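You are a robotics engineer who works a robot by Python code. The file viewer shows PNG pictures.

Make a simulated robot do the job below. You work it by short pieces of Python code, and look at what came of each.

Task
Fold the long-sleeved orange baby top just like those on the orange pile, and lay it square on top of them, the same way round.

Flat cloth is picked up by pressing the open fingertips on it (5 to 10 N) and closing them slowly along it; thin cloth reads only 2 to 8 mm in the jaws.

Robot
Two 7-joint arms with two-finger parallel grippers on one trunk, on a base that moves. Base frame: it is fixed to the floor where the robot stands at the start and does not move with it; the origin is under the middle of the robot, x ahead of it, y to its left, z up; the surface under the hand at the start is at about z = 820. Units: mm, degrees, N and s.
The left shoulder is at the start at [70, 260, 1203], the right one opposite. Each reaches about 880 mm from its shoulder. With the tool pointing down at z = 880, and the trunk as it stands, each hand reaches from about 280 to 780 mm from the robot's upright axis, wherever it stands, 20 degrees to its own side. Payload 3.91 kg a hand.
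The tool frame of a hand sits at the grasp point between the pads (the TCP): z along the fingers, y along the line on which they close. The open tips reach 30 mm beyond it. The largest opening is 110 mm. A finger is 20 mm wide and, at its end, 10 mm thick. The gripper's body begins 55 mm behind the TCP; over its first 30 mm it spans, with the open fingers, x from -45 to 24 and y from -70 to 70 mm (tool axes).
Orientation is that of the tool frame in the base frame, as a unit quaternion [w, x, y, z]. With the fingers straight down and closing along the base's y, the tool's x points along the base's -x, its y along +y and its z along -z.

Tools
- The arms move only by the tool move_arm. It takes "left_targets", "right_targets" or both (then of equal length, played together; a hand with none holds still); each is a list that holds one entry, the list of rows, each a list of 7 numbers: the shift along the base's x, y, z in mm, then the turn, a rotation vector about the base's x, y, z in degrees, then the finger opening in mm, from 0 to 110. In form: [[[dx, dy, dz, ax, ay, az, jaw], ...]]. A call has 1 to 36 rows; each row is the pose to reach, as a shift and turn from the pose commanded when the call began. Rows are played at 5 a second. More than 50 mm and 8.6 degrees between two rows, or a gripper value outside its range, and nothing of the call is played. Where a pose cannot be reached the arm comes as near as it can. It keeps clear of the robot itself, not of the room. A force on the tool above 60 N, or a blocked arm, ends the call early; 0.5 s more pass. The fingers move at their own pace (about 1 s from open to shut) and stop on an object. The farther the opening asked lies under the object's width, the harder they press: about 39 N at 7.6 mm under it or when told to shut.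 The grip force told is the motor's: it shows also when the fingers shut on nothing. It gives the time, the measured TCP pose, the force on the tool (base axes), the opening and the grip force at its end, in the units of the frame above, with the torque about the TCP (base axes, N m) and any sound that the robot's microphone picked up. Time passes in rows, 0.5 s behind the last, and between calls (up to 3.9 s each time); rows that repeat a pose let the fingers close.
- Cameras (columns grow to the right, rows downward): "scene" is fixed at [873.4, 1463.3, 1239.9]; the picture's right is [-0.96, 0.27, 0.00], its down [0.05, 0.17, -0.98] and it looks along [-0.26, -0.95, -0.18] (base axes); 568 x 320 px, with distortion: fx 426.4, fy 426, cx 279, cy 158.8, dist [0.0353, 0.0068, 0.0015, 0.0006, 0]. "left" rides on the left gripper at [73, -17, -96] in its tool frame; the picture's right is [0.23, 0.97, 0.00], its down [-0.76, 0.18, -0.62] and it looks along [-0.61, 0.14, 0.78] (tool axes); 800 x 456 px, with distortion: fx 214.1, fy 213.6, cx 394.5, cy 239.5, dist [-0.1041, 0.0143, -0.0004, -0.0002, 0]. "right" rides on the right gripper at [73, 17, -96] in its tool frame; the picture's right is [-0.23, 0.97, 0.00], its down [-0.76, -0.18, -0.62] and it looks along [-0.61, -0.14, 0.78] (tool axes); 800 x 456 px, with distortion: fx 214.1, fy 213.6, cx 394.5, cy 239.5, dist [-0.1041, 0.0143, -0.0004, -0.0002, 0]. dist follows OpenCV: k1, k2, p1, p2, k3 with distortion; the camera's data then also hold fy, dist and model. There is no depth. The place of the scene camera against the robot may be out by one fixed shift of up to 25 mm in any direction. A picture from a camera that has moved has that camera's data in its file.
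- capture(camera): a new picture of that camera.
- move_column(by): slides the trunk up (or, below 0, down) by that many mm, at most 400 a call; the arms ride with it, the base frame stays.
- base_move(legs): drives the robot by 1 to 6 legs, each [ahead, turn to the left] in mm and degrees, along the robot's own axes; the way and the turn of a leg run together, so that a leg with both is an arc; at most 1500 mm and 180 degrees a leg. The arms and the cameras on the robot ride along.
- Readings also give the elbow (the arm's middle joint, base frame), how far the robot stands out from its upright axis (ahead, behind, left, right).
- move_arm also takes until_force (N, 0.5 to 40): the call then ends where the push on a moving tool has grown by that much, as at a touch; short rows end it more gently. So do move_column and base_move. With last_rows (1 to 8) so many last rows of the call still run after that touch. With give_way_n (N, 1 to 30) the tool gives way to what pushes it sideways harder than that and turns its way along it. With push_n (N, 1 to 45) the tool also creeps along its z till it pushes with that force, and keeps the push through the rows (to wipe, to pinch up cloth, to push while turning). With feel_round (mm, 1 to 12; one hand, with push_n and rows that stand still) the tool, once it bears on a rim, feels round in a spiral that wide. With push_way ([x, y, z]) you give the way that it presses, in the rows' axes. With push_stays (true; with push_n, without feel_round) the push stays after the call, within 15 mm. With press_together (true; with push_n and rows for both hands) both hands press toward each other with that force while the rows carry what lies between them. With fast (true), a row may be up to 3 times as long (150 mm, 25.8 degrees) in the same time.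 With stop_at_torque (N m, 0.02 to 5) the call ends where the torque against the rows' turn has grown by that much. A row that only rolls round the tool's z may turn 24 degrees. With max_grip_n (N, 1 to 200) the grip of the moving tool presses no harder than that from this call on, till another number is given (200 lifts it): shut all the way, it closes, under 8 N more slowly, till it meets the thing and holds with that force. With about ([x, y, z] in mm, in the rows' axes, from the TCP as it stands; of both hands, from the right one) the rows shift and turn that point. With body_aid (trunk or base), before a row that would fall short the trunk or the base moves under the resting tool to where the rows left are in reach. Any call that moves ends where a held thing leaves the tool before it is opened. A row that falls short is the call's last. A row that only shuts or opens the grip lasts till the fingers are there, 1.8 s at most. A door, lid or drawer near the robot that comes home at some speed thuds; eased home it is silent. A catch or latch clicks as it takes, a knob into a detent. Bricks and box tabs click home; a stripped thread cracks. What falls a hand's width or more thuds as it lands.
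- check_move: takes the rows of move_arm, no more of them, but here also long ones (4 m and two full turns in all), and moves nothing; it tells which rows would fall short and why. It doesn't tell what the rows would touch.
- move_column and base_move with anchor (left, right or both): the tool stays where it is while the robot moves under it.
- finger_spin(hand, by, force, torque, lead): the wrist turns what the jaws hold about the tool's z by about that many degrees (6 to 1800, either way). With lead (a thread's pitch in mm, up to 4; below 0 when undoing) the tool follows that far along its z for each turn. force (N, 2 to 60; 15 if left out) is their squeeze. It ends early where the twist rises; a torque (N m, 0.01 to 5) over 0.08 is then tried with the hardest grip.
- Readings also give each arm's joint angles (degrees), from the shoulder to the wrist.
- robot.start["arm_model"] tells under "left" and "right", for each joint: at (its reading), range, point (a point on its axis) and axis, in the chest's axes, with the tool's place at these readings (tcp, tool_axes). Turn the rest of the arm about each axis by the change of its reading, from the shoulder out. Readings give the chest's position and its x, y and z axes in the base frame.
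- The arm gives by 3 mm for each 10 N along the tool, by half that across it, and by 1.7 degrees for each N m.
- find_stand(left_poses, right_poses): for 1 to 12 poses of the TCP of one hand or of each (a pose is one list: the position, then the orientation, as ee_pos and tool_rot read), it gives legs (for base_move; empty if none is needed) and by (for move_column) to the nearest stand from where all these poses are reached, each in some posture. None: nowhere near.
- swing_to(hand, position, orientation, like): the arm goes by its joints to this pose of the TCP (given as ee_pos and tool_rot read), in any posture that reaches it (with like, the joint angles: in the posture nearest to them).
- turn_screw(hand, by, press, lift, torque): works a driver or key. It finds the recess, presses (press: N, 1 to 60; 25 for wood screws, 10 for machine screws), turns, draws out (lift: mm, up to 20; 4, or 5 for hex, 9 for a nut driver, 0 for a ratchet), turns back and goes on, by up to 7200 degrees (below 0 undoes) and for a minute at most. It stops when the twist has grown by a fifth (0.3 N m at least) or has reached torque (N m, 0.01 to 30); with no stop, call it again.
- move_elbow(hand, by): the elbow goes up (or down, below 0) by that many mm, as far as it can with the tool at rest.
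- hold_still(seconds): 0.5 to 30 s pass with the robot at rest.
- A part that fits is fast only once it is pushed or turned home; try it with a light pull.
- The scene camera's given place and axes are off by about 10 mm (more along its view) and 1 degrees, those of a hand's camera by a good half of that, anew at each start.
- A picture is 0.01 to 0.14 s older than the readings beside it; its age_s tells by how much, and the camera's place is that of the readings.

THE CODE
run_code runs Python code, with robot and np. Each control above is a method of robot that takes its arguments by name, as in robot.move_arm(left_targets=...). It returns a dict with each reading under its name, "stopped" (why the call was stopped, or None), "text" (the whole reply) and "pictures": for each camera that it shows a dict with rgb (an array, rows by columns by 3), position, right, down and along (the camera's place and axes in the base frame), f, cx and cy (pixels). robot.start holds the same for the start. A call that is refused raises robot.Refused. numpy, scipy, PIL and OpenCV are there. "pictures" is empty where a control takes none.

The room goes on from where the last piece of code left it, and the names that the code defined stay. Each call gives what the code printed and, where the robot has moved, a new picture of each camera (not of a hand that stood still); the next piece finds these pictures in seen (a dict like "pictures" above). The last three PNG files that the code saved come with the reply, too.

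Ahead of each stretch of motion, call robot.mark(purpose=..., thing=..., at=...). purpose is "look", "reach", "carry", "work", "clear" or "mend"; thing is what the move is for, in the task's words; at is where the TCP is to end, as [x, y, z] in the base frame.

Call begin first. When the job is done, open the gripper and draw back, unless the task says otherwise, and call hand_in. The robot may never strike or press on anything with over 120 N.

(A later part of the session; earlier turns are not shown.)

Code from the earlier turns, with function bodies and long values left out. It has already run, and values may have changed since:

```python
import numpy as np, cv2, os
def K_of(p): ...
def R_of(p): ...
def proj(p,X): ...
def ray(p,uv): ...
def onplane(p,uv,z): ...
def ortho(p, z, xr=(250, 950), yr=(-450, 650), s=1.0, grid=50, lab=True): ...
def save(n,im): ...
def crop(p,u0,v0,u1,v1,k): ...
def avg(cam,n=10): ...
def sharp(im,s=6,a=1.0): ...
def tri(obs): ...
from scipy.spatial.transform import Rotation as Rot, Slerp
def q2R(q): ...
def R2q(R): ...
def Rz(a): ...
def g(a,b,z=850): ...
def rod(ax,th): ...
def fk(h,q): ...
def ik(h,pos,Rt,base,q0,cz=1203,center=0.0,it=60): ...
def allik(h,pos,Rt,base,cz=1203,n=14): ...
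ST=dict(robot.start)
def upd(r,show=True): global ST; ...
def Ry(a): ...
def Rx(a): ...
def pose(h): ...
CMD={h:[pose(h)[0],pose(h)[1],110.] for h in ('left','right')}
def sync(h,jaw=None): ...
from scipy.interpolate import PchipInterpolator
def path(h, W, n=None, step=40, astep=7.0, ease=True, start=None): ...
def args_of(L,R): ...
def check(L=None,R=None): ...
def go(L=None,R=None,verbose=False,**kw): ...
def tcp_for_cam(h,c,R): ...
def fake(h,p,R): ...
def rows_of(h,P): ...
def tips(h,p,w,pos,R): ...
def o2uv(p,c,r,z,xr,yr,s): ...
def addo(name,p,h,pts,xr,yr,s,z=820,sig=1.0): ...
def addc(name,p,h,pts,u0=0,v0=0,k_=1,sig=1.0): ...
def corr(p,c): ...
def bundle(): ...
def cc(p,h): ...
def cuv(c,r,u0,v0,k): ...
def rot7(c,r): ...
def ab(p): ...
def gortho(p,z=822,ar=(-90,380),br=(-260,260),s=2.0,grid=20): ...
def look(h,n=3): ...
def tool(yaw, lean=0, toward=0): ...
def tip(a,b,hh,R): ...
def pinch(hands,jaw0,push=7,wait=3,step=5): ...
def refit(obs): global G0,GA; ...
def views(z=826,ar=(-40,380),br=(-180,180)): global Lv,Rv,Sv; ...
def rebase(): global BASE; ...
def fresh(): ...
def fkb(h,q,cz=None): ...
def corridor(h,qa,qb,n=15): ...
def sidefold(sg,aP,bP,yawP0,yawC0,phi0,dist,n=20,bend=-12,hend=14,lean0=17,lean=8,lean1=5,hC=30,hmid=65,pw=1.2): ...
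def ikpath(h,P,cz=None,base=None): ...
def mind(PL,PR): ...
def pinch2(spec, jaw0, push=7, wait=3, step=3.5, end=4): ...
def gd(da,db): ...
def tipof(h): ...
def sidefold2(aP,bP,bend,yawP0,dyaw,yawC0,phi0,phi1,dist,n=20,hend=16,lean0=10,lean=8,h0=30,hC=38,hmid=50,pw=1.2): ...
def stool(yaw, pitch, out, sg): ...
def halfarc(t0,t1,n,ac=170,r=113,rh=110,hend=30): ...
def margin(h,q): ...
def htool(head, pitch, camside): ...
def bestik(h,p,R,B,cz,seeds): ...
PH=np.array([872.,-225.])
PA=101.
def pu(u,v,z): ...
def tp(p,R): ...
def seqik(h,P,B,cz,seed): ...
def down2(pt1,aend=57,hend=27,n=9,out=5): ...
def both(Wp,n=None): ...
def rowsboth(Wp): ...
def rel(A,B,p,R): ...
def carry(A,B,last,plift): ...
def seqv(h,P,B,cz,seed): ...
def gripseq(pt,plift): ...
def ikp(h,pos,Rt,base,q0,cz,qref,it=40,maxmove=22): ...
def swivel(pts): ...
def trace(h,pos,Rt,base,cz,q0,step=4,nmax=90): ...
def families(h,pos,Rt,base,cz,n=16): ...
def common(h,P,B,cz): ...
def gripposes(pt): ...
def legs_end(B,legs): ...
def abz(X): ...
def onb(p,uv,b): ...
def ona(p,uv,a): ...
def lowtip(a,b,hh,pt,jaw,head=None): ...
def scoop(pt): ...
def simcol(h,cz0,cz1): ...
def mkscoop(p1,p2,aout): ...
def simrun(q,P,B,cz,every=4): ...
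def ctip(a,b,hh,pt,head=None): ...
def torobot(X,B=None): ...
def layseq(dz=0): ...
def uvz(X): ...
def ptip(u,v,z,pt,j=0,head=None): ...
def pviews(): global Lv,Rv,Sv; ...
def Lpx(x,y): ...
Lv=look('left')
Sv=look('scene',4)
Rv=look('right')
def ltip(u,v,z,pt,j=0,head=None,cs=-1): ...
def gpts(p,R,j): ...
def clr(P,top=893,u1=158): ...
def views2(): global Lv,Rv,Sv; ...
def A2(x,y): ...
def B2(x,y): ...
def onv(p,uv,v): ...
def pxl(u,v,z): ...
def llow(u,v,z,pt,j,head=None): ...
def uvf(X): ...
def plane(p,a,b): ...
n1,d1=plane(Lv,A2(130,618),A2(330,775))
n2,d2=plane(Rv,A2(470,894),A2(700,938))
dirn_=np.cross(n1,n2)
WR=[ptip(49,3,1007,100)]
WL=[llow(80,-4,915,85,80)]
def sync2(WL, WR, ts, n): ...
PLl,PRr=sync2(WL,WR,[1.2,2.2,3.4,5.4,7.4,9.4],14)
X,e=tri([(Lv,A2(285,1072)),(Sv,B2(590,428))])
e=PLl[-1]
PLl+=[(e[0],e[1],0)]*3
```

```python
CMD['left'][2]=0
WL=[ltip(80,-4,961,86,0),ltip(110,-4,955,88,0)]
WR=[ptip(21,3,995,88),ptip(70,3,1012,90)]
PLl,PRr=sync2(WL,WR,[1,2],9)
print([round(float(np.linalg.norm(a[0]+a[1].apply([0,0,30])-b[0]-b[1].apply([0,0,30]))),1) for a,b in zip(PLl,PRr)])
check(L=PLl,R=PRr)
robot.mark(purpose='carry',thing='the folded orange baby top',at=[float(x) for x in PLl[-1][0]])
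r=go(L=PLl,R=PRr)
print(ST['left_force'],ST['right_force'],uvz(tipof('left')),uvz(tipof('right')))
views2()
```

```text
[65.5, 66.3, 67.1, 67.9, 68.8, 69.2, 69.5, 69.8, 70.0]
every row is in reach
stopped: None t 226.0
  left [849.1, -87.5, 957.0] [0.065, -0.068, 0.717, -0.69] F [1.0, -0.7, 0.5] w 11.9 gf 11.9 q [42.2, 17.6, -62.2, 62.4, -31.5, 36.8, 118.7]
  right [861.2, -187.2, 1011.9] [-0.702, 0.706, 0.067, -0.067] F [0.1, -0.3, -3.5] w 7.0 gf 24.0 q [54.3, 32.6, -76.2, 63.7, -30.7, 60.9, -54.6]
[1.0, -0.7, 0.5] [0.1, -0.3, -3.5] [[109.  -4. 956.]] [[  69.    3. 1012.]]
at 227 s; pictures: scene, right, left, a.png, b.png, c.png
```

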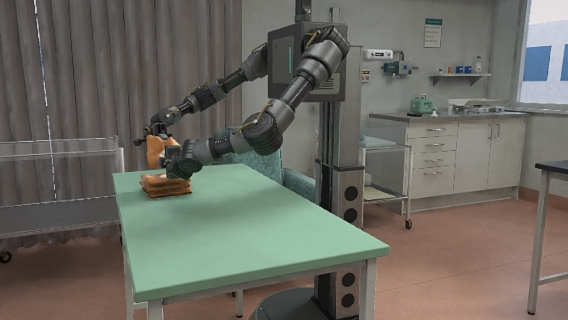

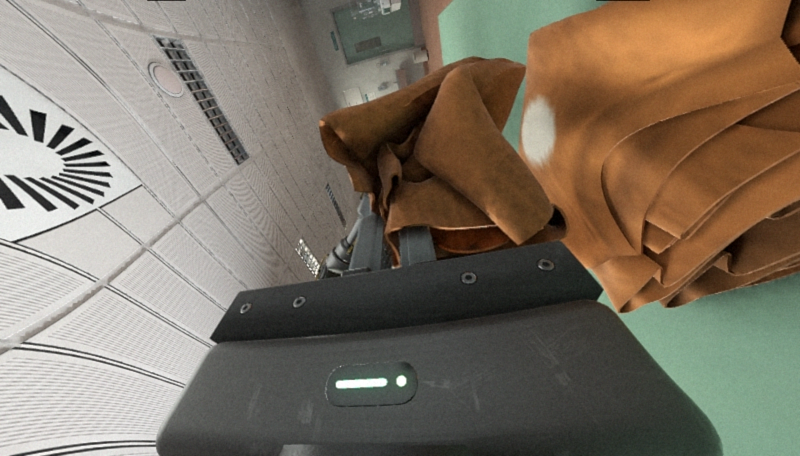

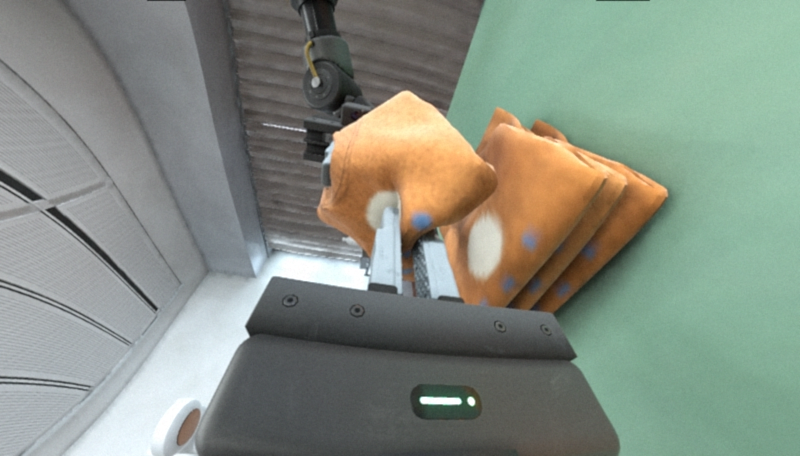

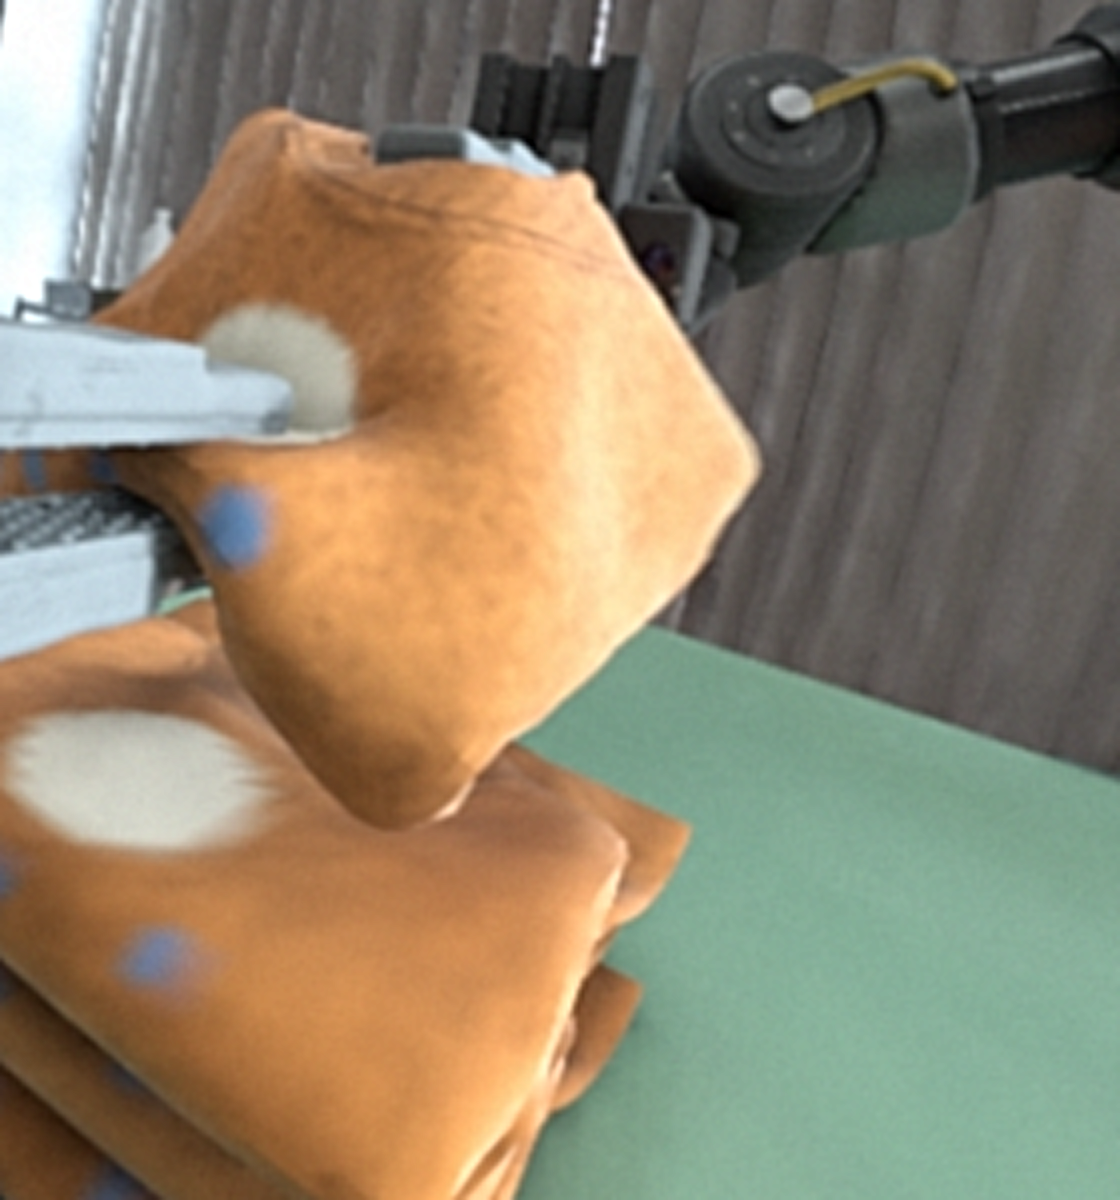

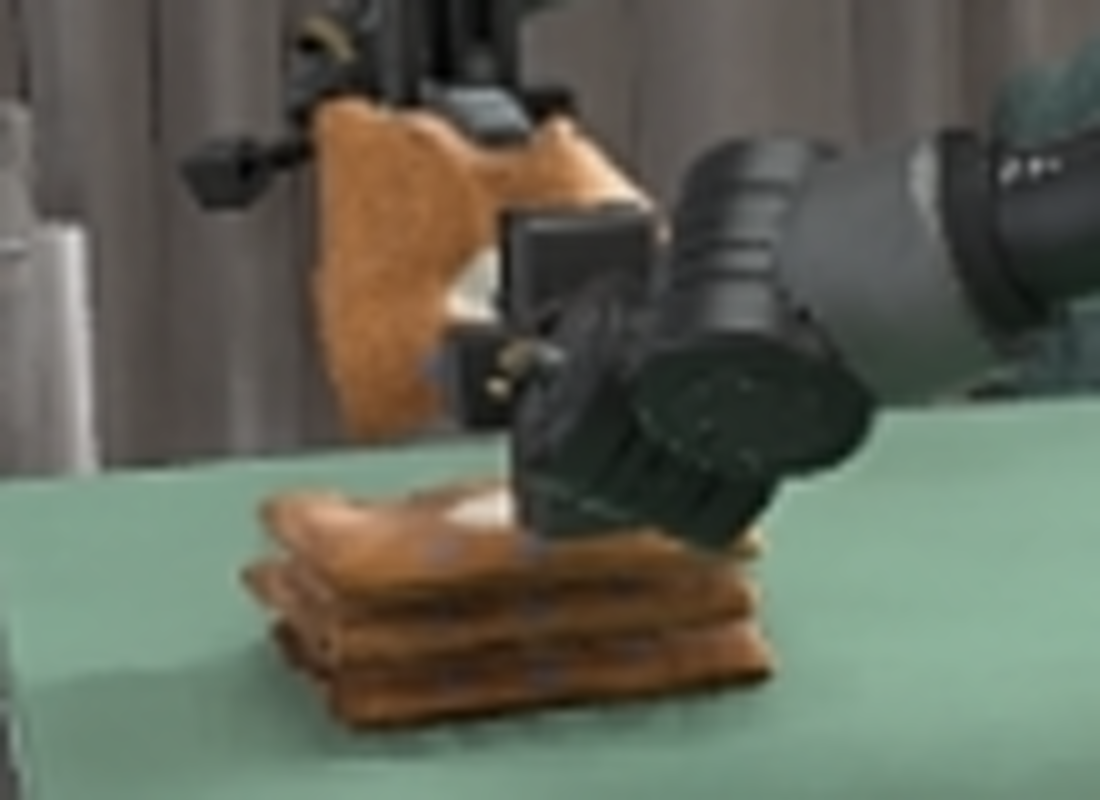

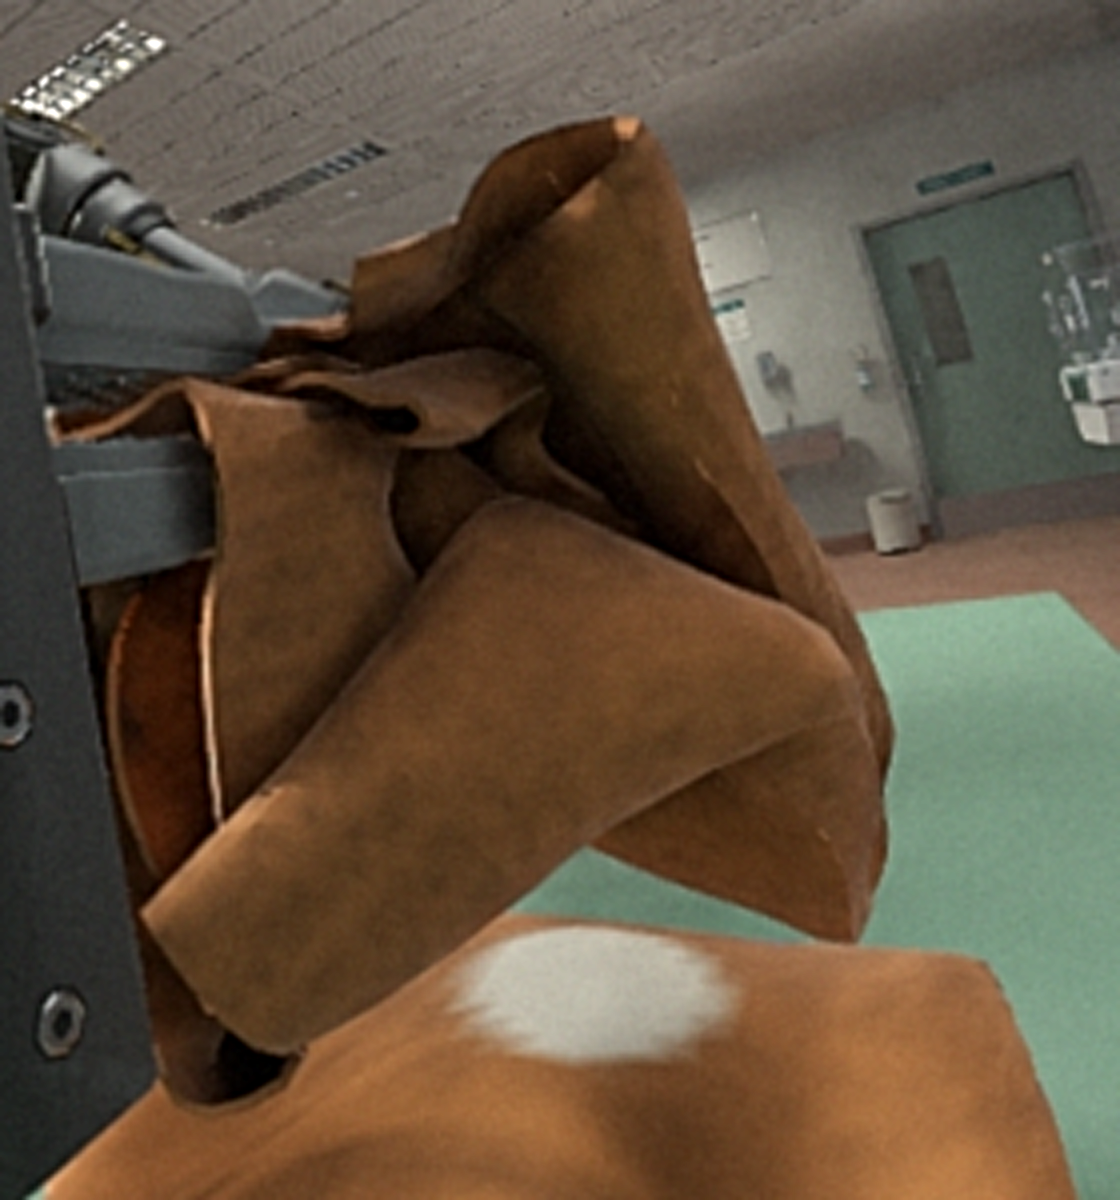

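```python
X,e=tri([(Rv,A2(855,940)),(Sv,B2(360,440))]); print('far corner',uvz(X),e)
WL=[ltip(104,-4,931,86,0),ltip(82,-4,921,76,0),ltip(64,-4,918,65,0),ltip(54,-4,917,59,0)]
WR=[ptip(62,3,984,90),ptip(31,3,965,88),ptip(1,3,942,85),ptip(-13,3,913,81)]
PLl,PRr=sync2(WL,WR,[1,2.2,3.4,4.6],16)
print([round(float(np.linalg.norm(a[0]+a[1].apply([0,0,30])-b[0]-b[1].apply([0,0,30]))),1) for a,b in zip(PLl,PRr)])
print(clr([(p,R,12) for p,R,j in PLl])); print(clr([(p,R,7) for p,R,j in PRr]))
check(L=PLl,R=PRr)
```

```text
far corner [[ 97. -60. 915.]] [array([ 0.9, -2.9]), array([ 0.4, -0.1])]
[69.9, 69.9, 69.8, 68.8, 67.3, 67.4, 67.8, 67.6, 67.5, 67.8, 67.8, 67.1, 66.9, 67.1, 67.4, 67.5]
[(38, 67), (33, 63), (25, 55), (18, 49), (15, 49), (13, 50), (11, 52), (11, 56), (11, 61), (11, 66), (11, 71), (10, 74), (7, 77), (8, 80), (8, 81), (9, 82)]
[(49, 121), (44, 116), (37, 107), (31, 98), (31, 91), (39, 87), (49, 82), (51, 78), (44, 72), (40, 67), (36, 61), (28, 55), (22, 48), (17, 43), (17, 39), (16, 38)]
every row is in reach
at 228 s; pictures: scene
```

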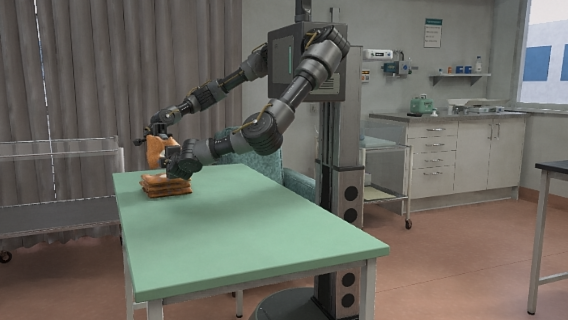

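```python
robot.mark(purpose='carry',thing='the folded orange baby top',at=[float(x) for x in PRr[-1][0]])
r=go(L=PLl,R=PRr)
print(ST['left_force'],ST['right_force'],uvz(tipof('left')),uvz(tipof('right')))
views2()
```

```text
stopped: None t 231.7
  left [860.1, -146.3, 932.5] [0.048, -0.082, 0.866, -0.491] F [1.0, 0.3, -0.4] w 11.6 gf 11.4 q [52.3, 11.2, -71.0, 65.6, -39.8, 6.9, 128.1]
  right [876.6, -268.3, 917.8] [-0.648, 0.756, 0.073, -0.061] F [0.2, -0.6, -1.1] w 6.7 gf 24.6 q [57.2, 27.1, -95.4, 36.8, -27.8, 78.4, -63.0]
[1.0, 0.3, -0.4] [0.2, -0.6, -1.1] [[ 54.  -3. 917.]] [[-14.   4. 913.]]
at 232 s; pictures: scene, right, left, a.png, b.png, c.png
```

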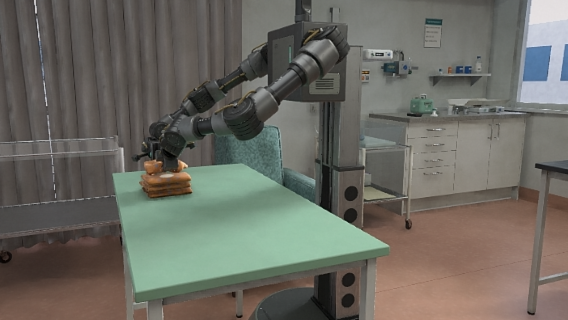

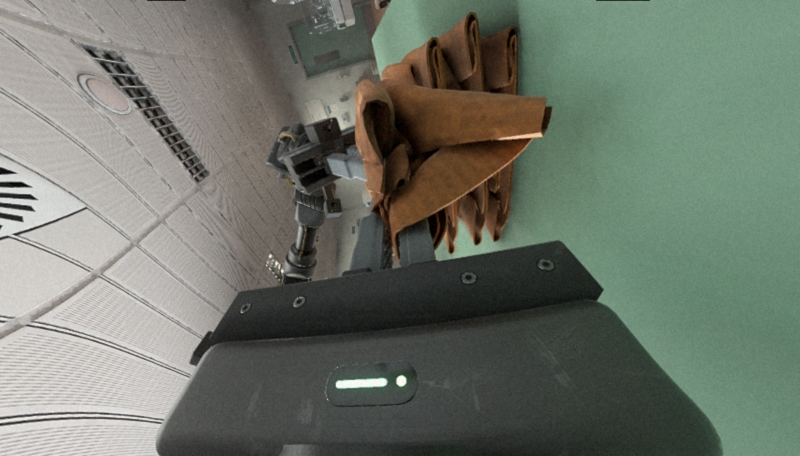

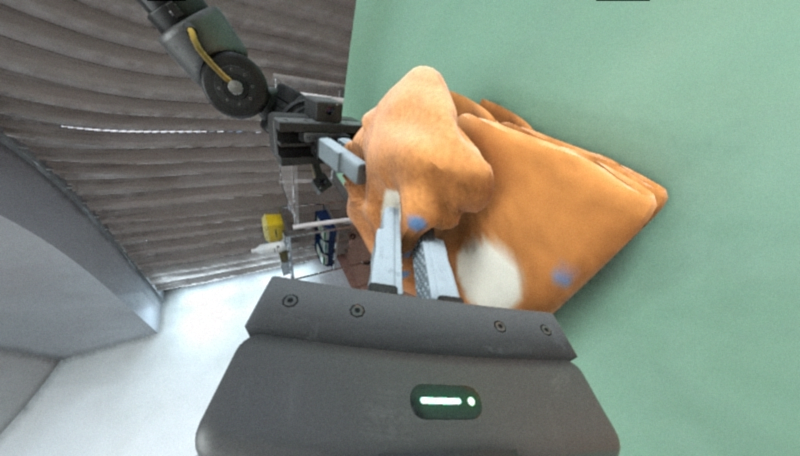

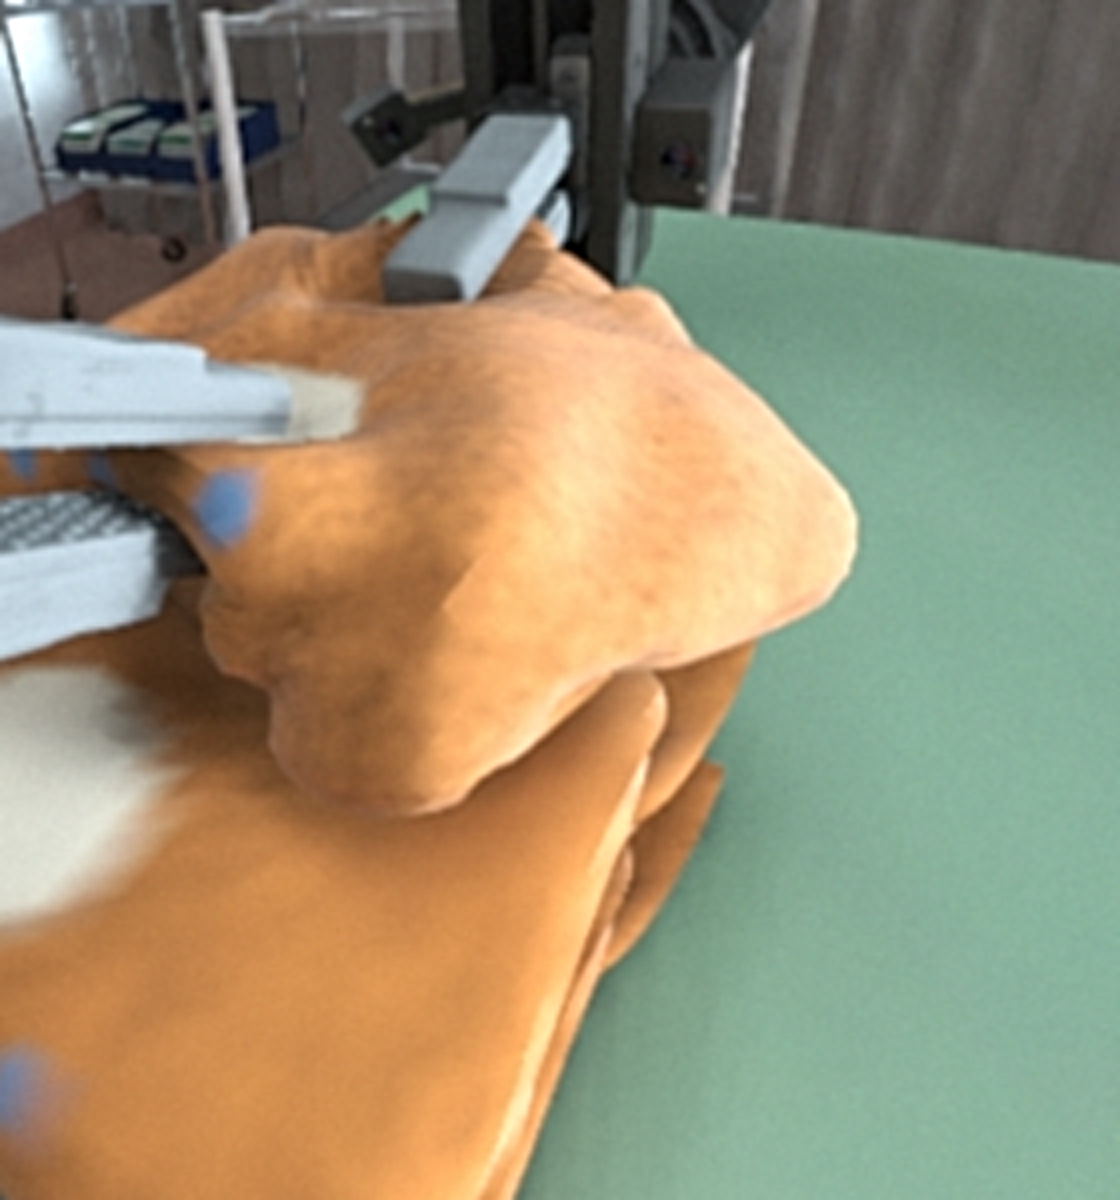

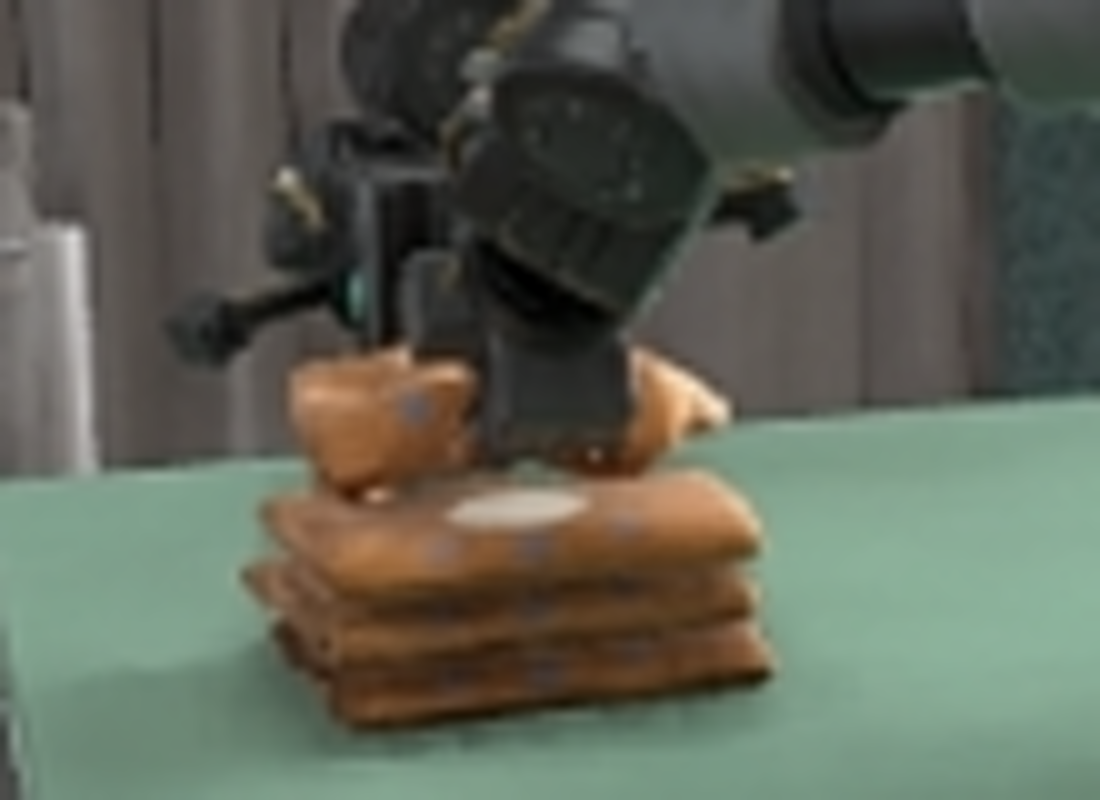

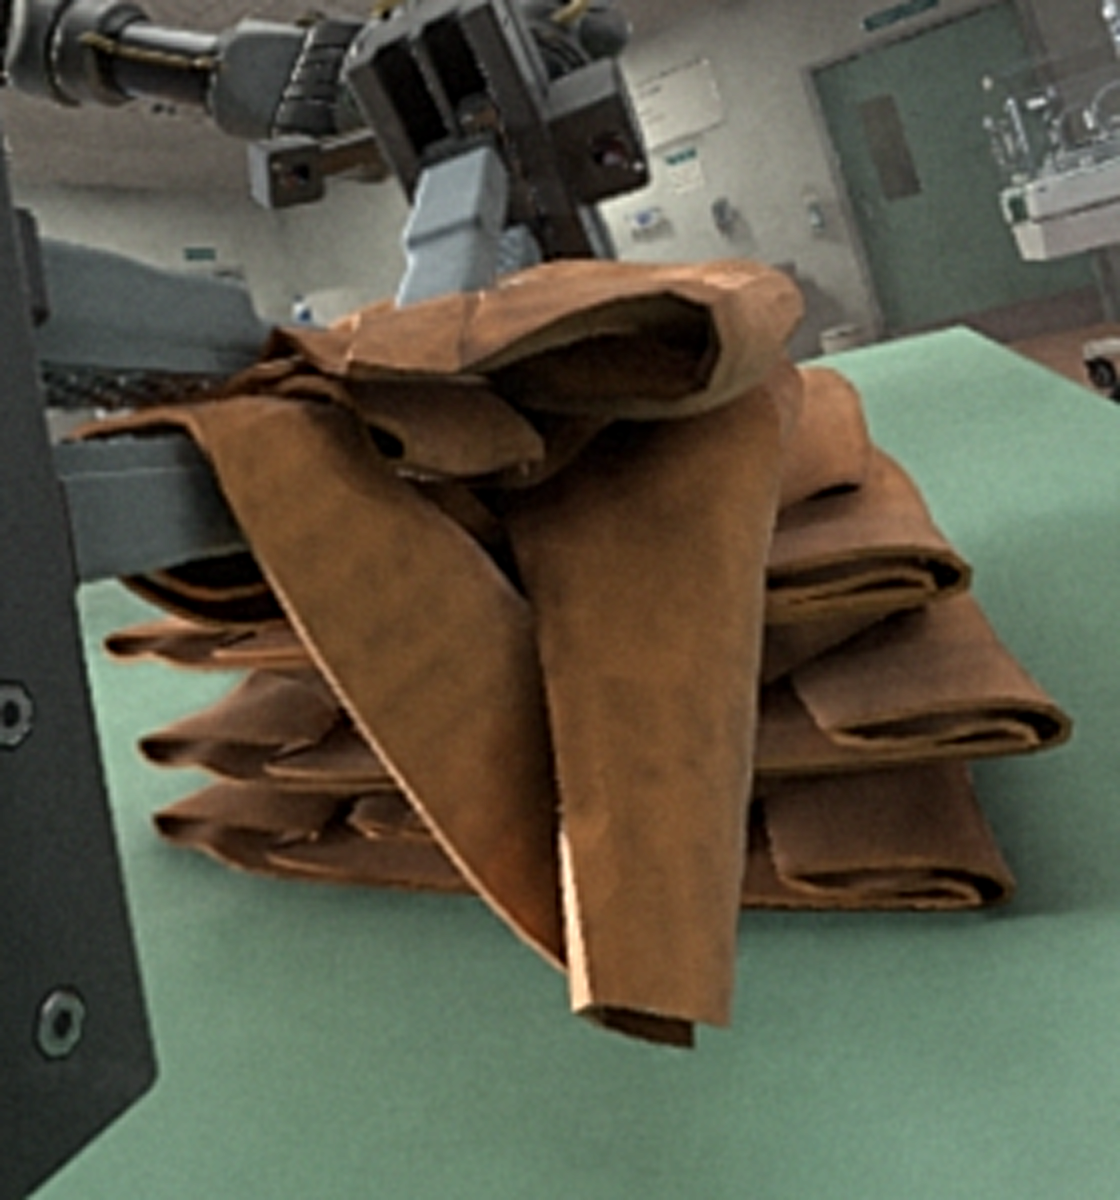

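```python
def rlow(u,v,z,pt,j,head=None):
    R=htool(PA if head is None else head,pt,-1); return (pu(u,v,z)-R.apply([0,j/2,30]),R,j)
P=[rlow(-14,3,909,81,j) for j in (12,18,24)]
P+=path('right',[rlow(-35,3,904,80,28),rlow(-80,3,893,78,32),rlow(-112,3,905,72,40)],step=16,start=P[-1])
print(len(P),clr(P)); check(R=P)
robot.mark(purpose='clear',thing='the hem of the orange baby top',at=[float(x) for x in P[-1][0]])
r=go(R=P)
print(ST['left_force'],ST['right_force'],uvz(tipof('left')),uvz(tipof('right')))
views2()
```

```text
12 [(17, 40), (17, 43), (17, 46), (20, 46), (31, 45), (44, 44), (58, 41), (72, 39), (83, 40), (95, 50), (107, 61), (111, 65)]
every row is in reach
stopped: None t 235.1
  left [860.2, -146.2, 932.4] [0.048, -0.082, 0.866, -0.491] F [0.9, 0.0, -0.4] w 11.6 gf 12.0 q [52.3, 11.2, -70.9, 65.6, -39.8, 6.9, 128.1]
  right [894.9, -358.6, 933.4] [-0.586, 0.804, 0.078, -0.058] F [0.2, -0.6, -1.3] w 39.4 gf 0.1 q [64.0, 32.5, -107.3, 34.3, -26.1, 82.7, -61.6]
[0.9, 0.0, -0.4] [0.2, -0.6, -1.3] [[ 54.  -3. 917.]] [[-107.    3.  924.]]
at 236 s; pictures: scene, right, a.png, b.png, c.png
```

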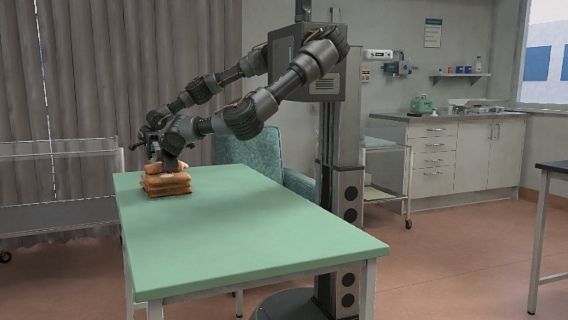

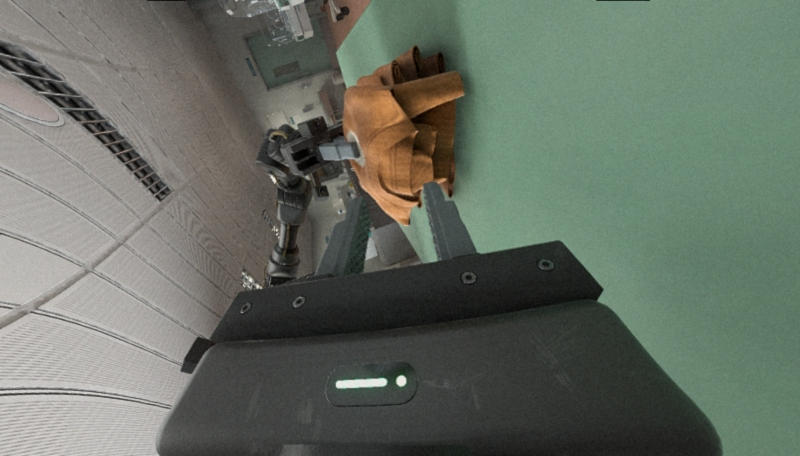

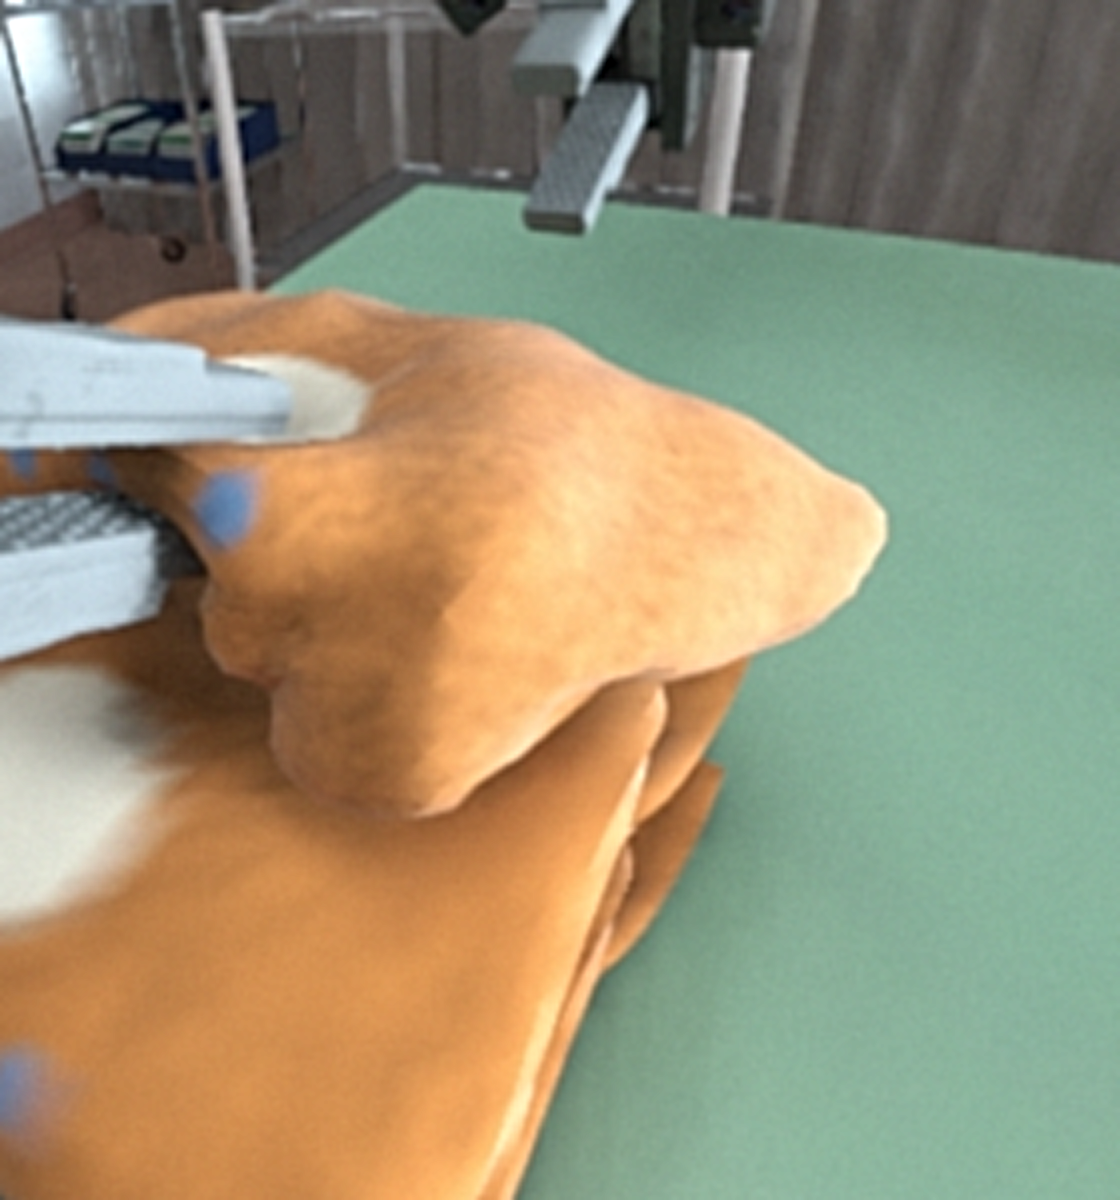

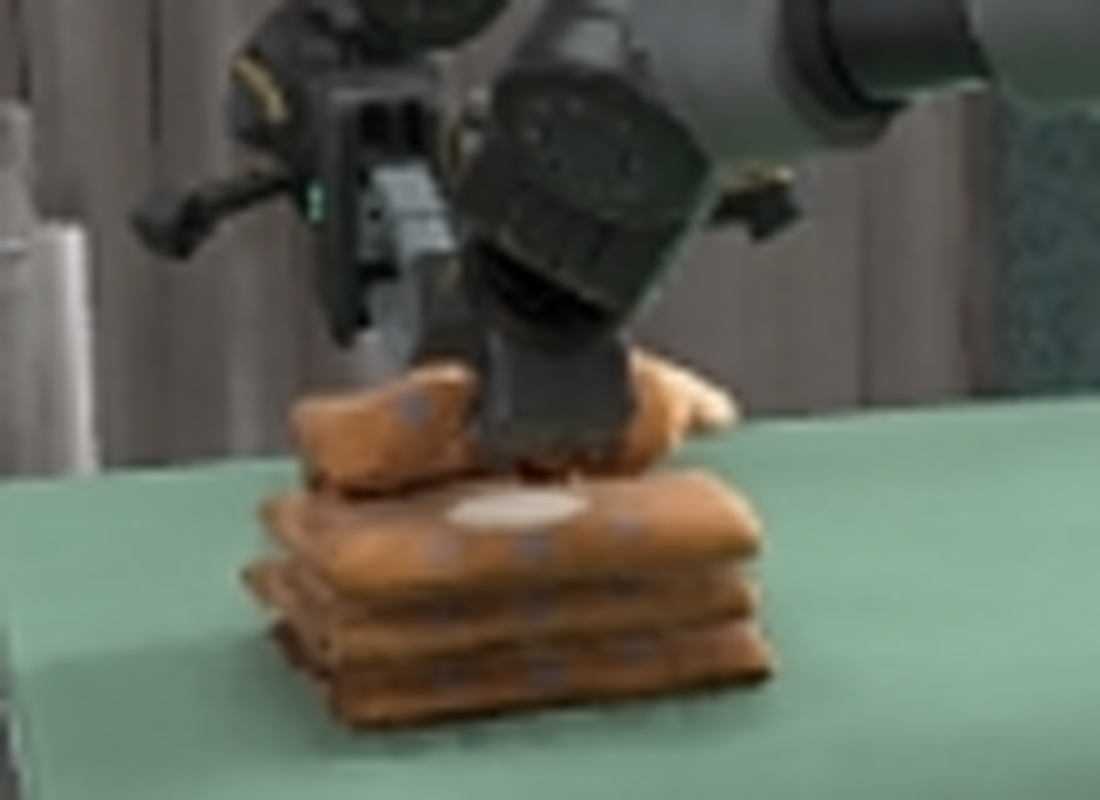

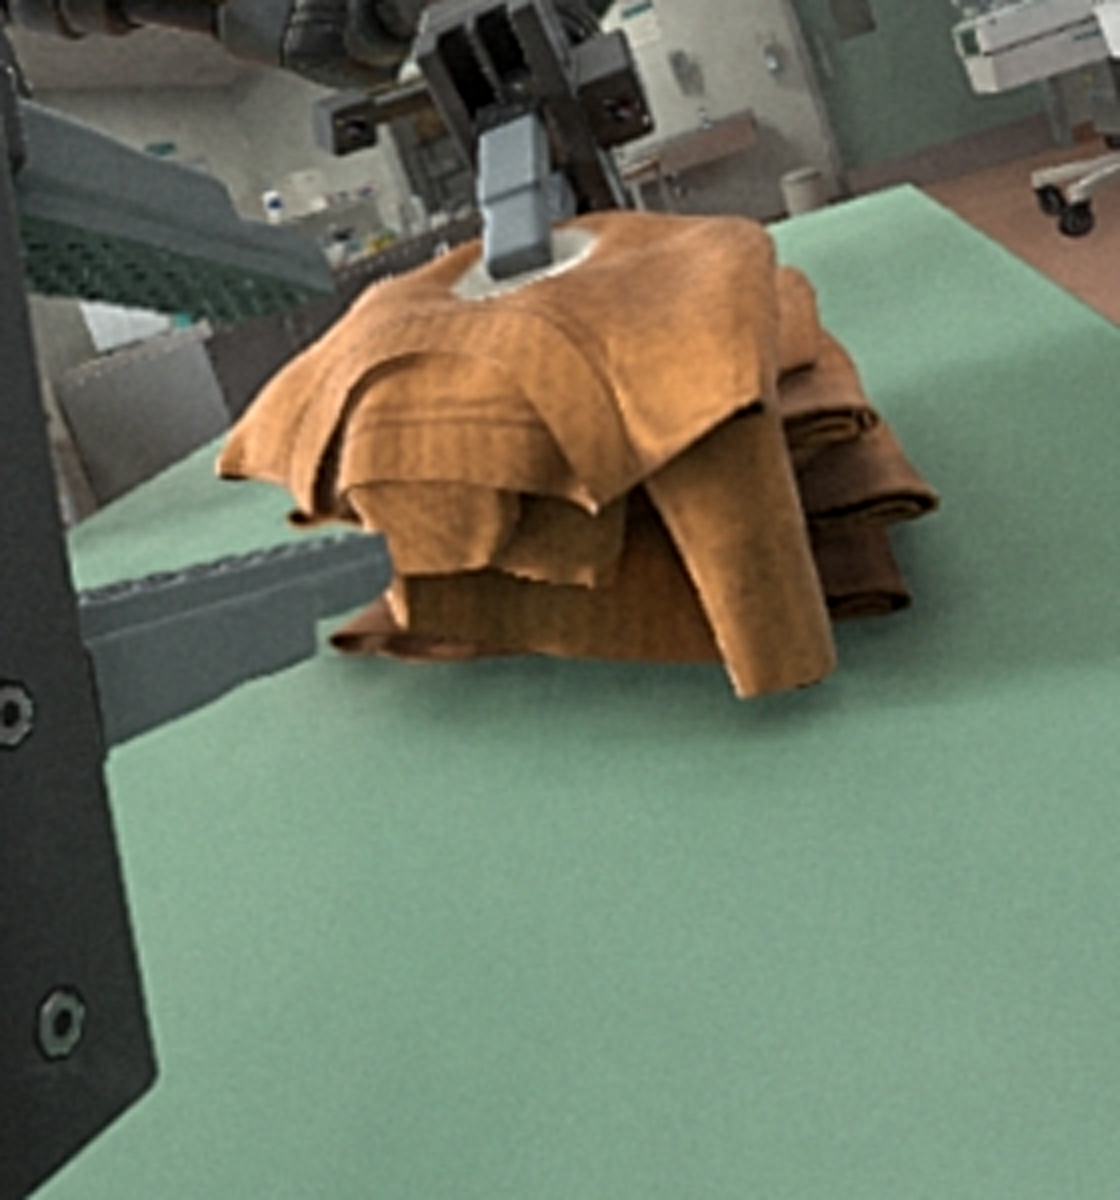

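```python
S0,R0v=Sv,Rv
P=path('left',[ltip(92,-4,916,72,0)],step=7,astep=3)
print(len(P),clr([(p,R,12) for p,R,j in P]))
robot.mark(purpose='carry',thing='the folded orange baby top',at=[float(x) for x in P[-1][0]])
r=go(L=P)
print(ST['left_force'],ST['right_force'],uvz(tipof('left')),uvz(tipof('right')))
views2()
```

```text
9 [(9, 81), (10, 78), (9, 74), (9, 71), (9, 67), (8, 64), (8, 60), (8, 58), (8, 57)]
stopped: None t 237.6
  left [853.0, -107.0, 925.3] [0.055, -0.077, 0.806, -0.584] F [1.4, -0.8, -0.3] w 11.6 gf 11.6 q [46.4, 15.9, -67.2, 63.7, -35.0, 21.5, 121.3]
  right [894.1, -358.4, 933.2] [-0.586, 0.804, 0.078, -0.058] F [0.0, -0.1, -1.3] w 39.4 gf 0.0 q [63.9, 32.6, -107.2, 34.6, -26.2, 82.6, -61.7]
[1.4, -0.8, -0.3] [0.0, -0.1, -1.3] [[ 91.  -4. 916.]] [[-107.    4.  924.]]
at 238 s; pictures: scene, left, a.png, b.png, c.png
```

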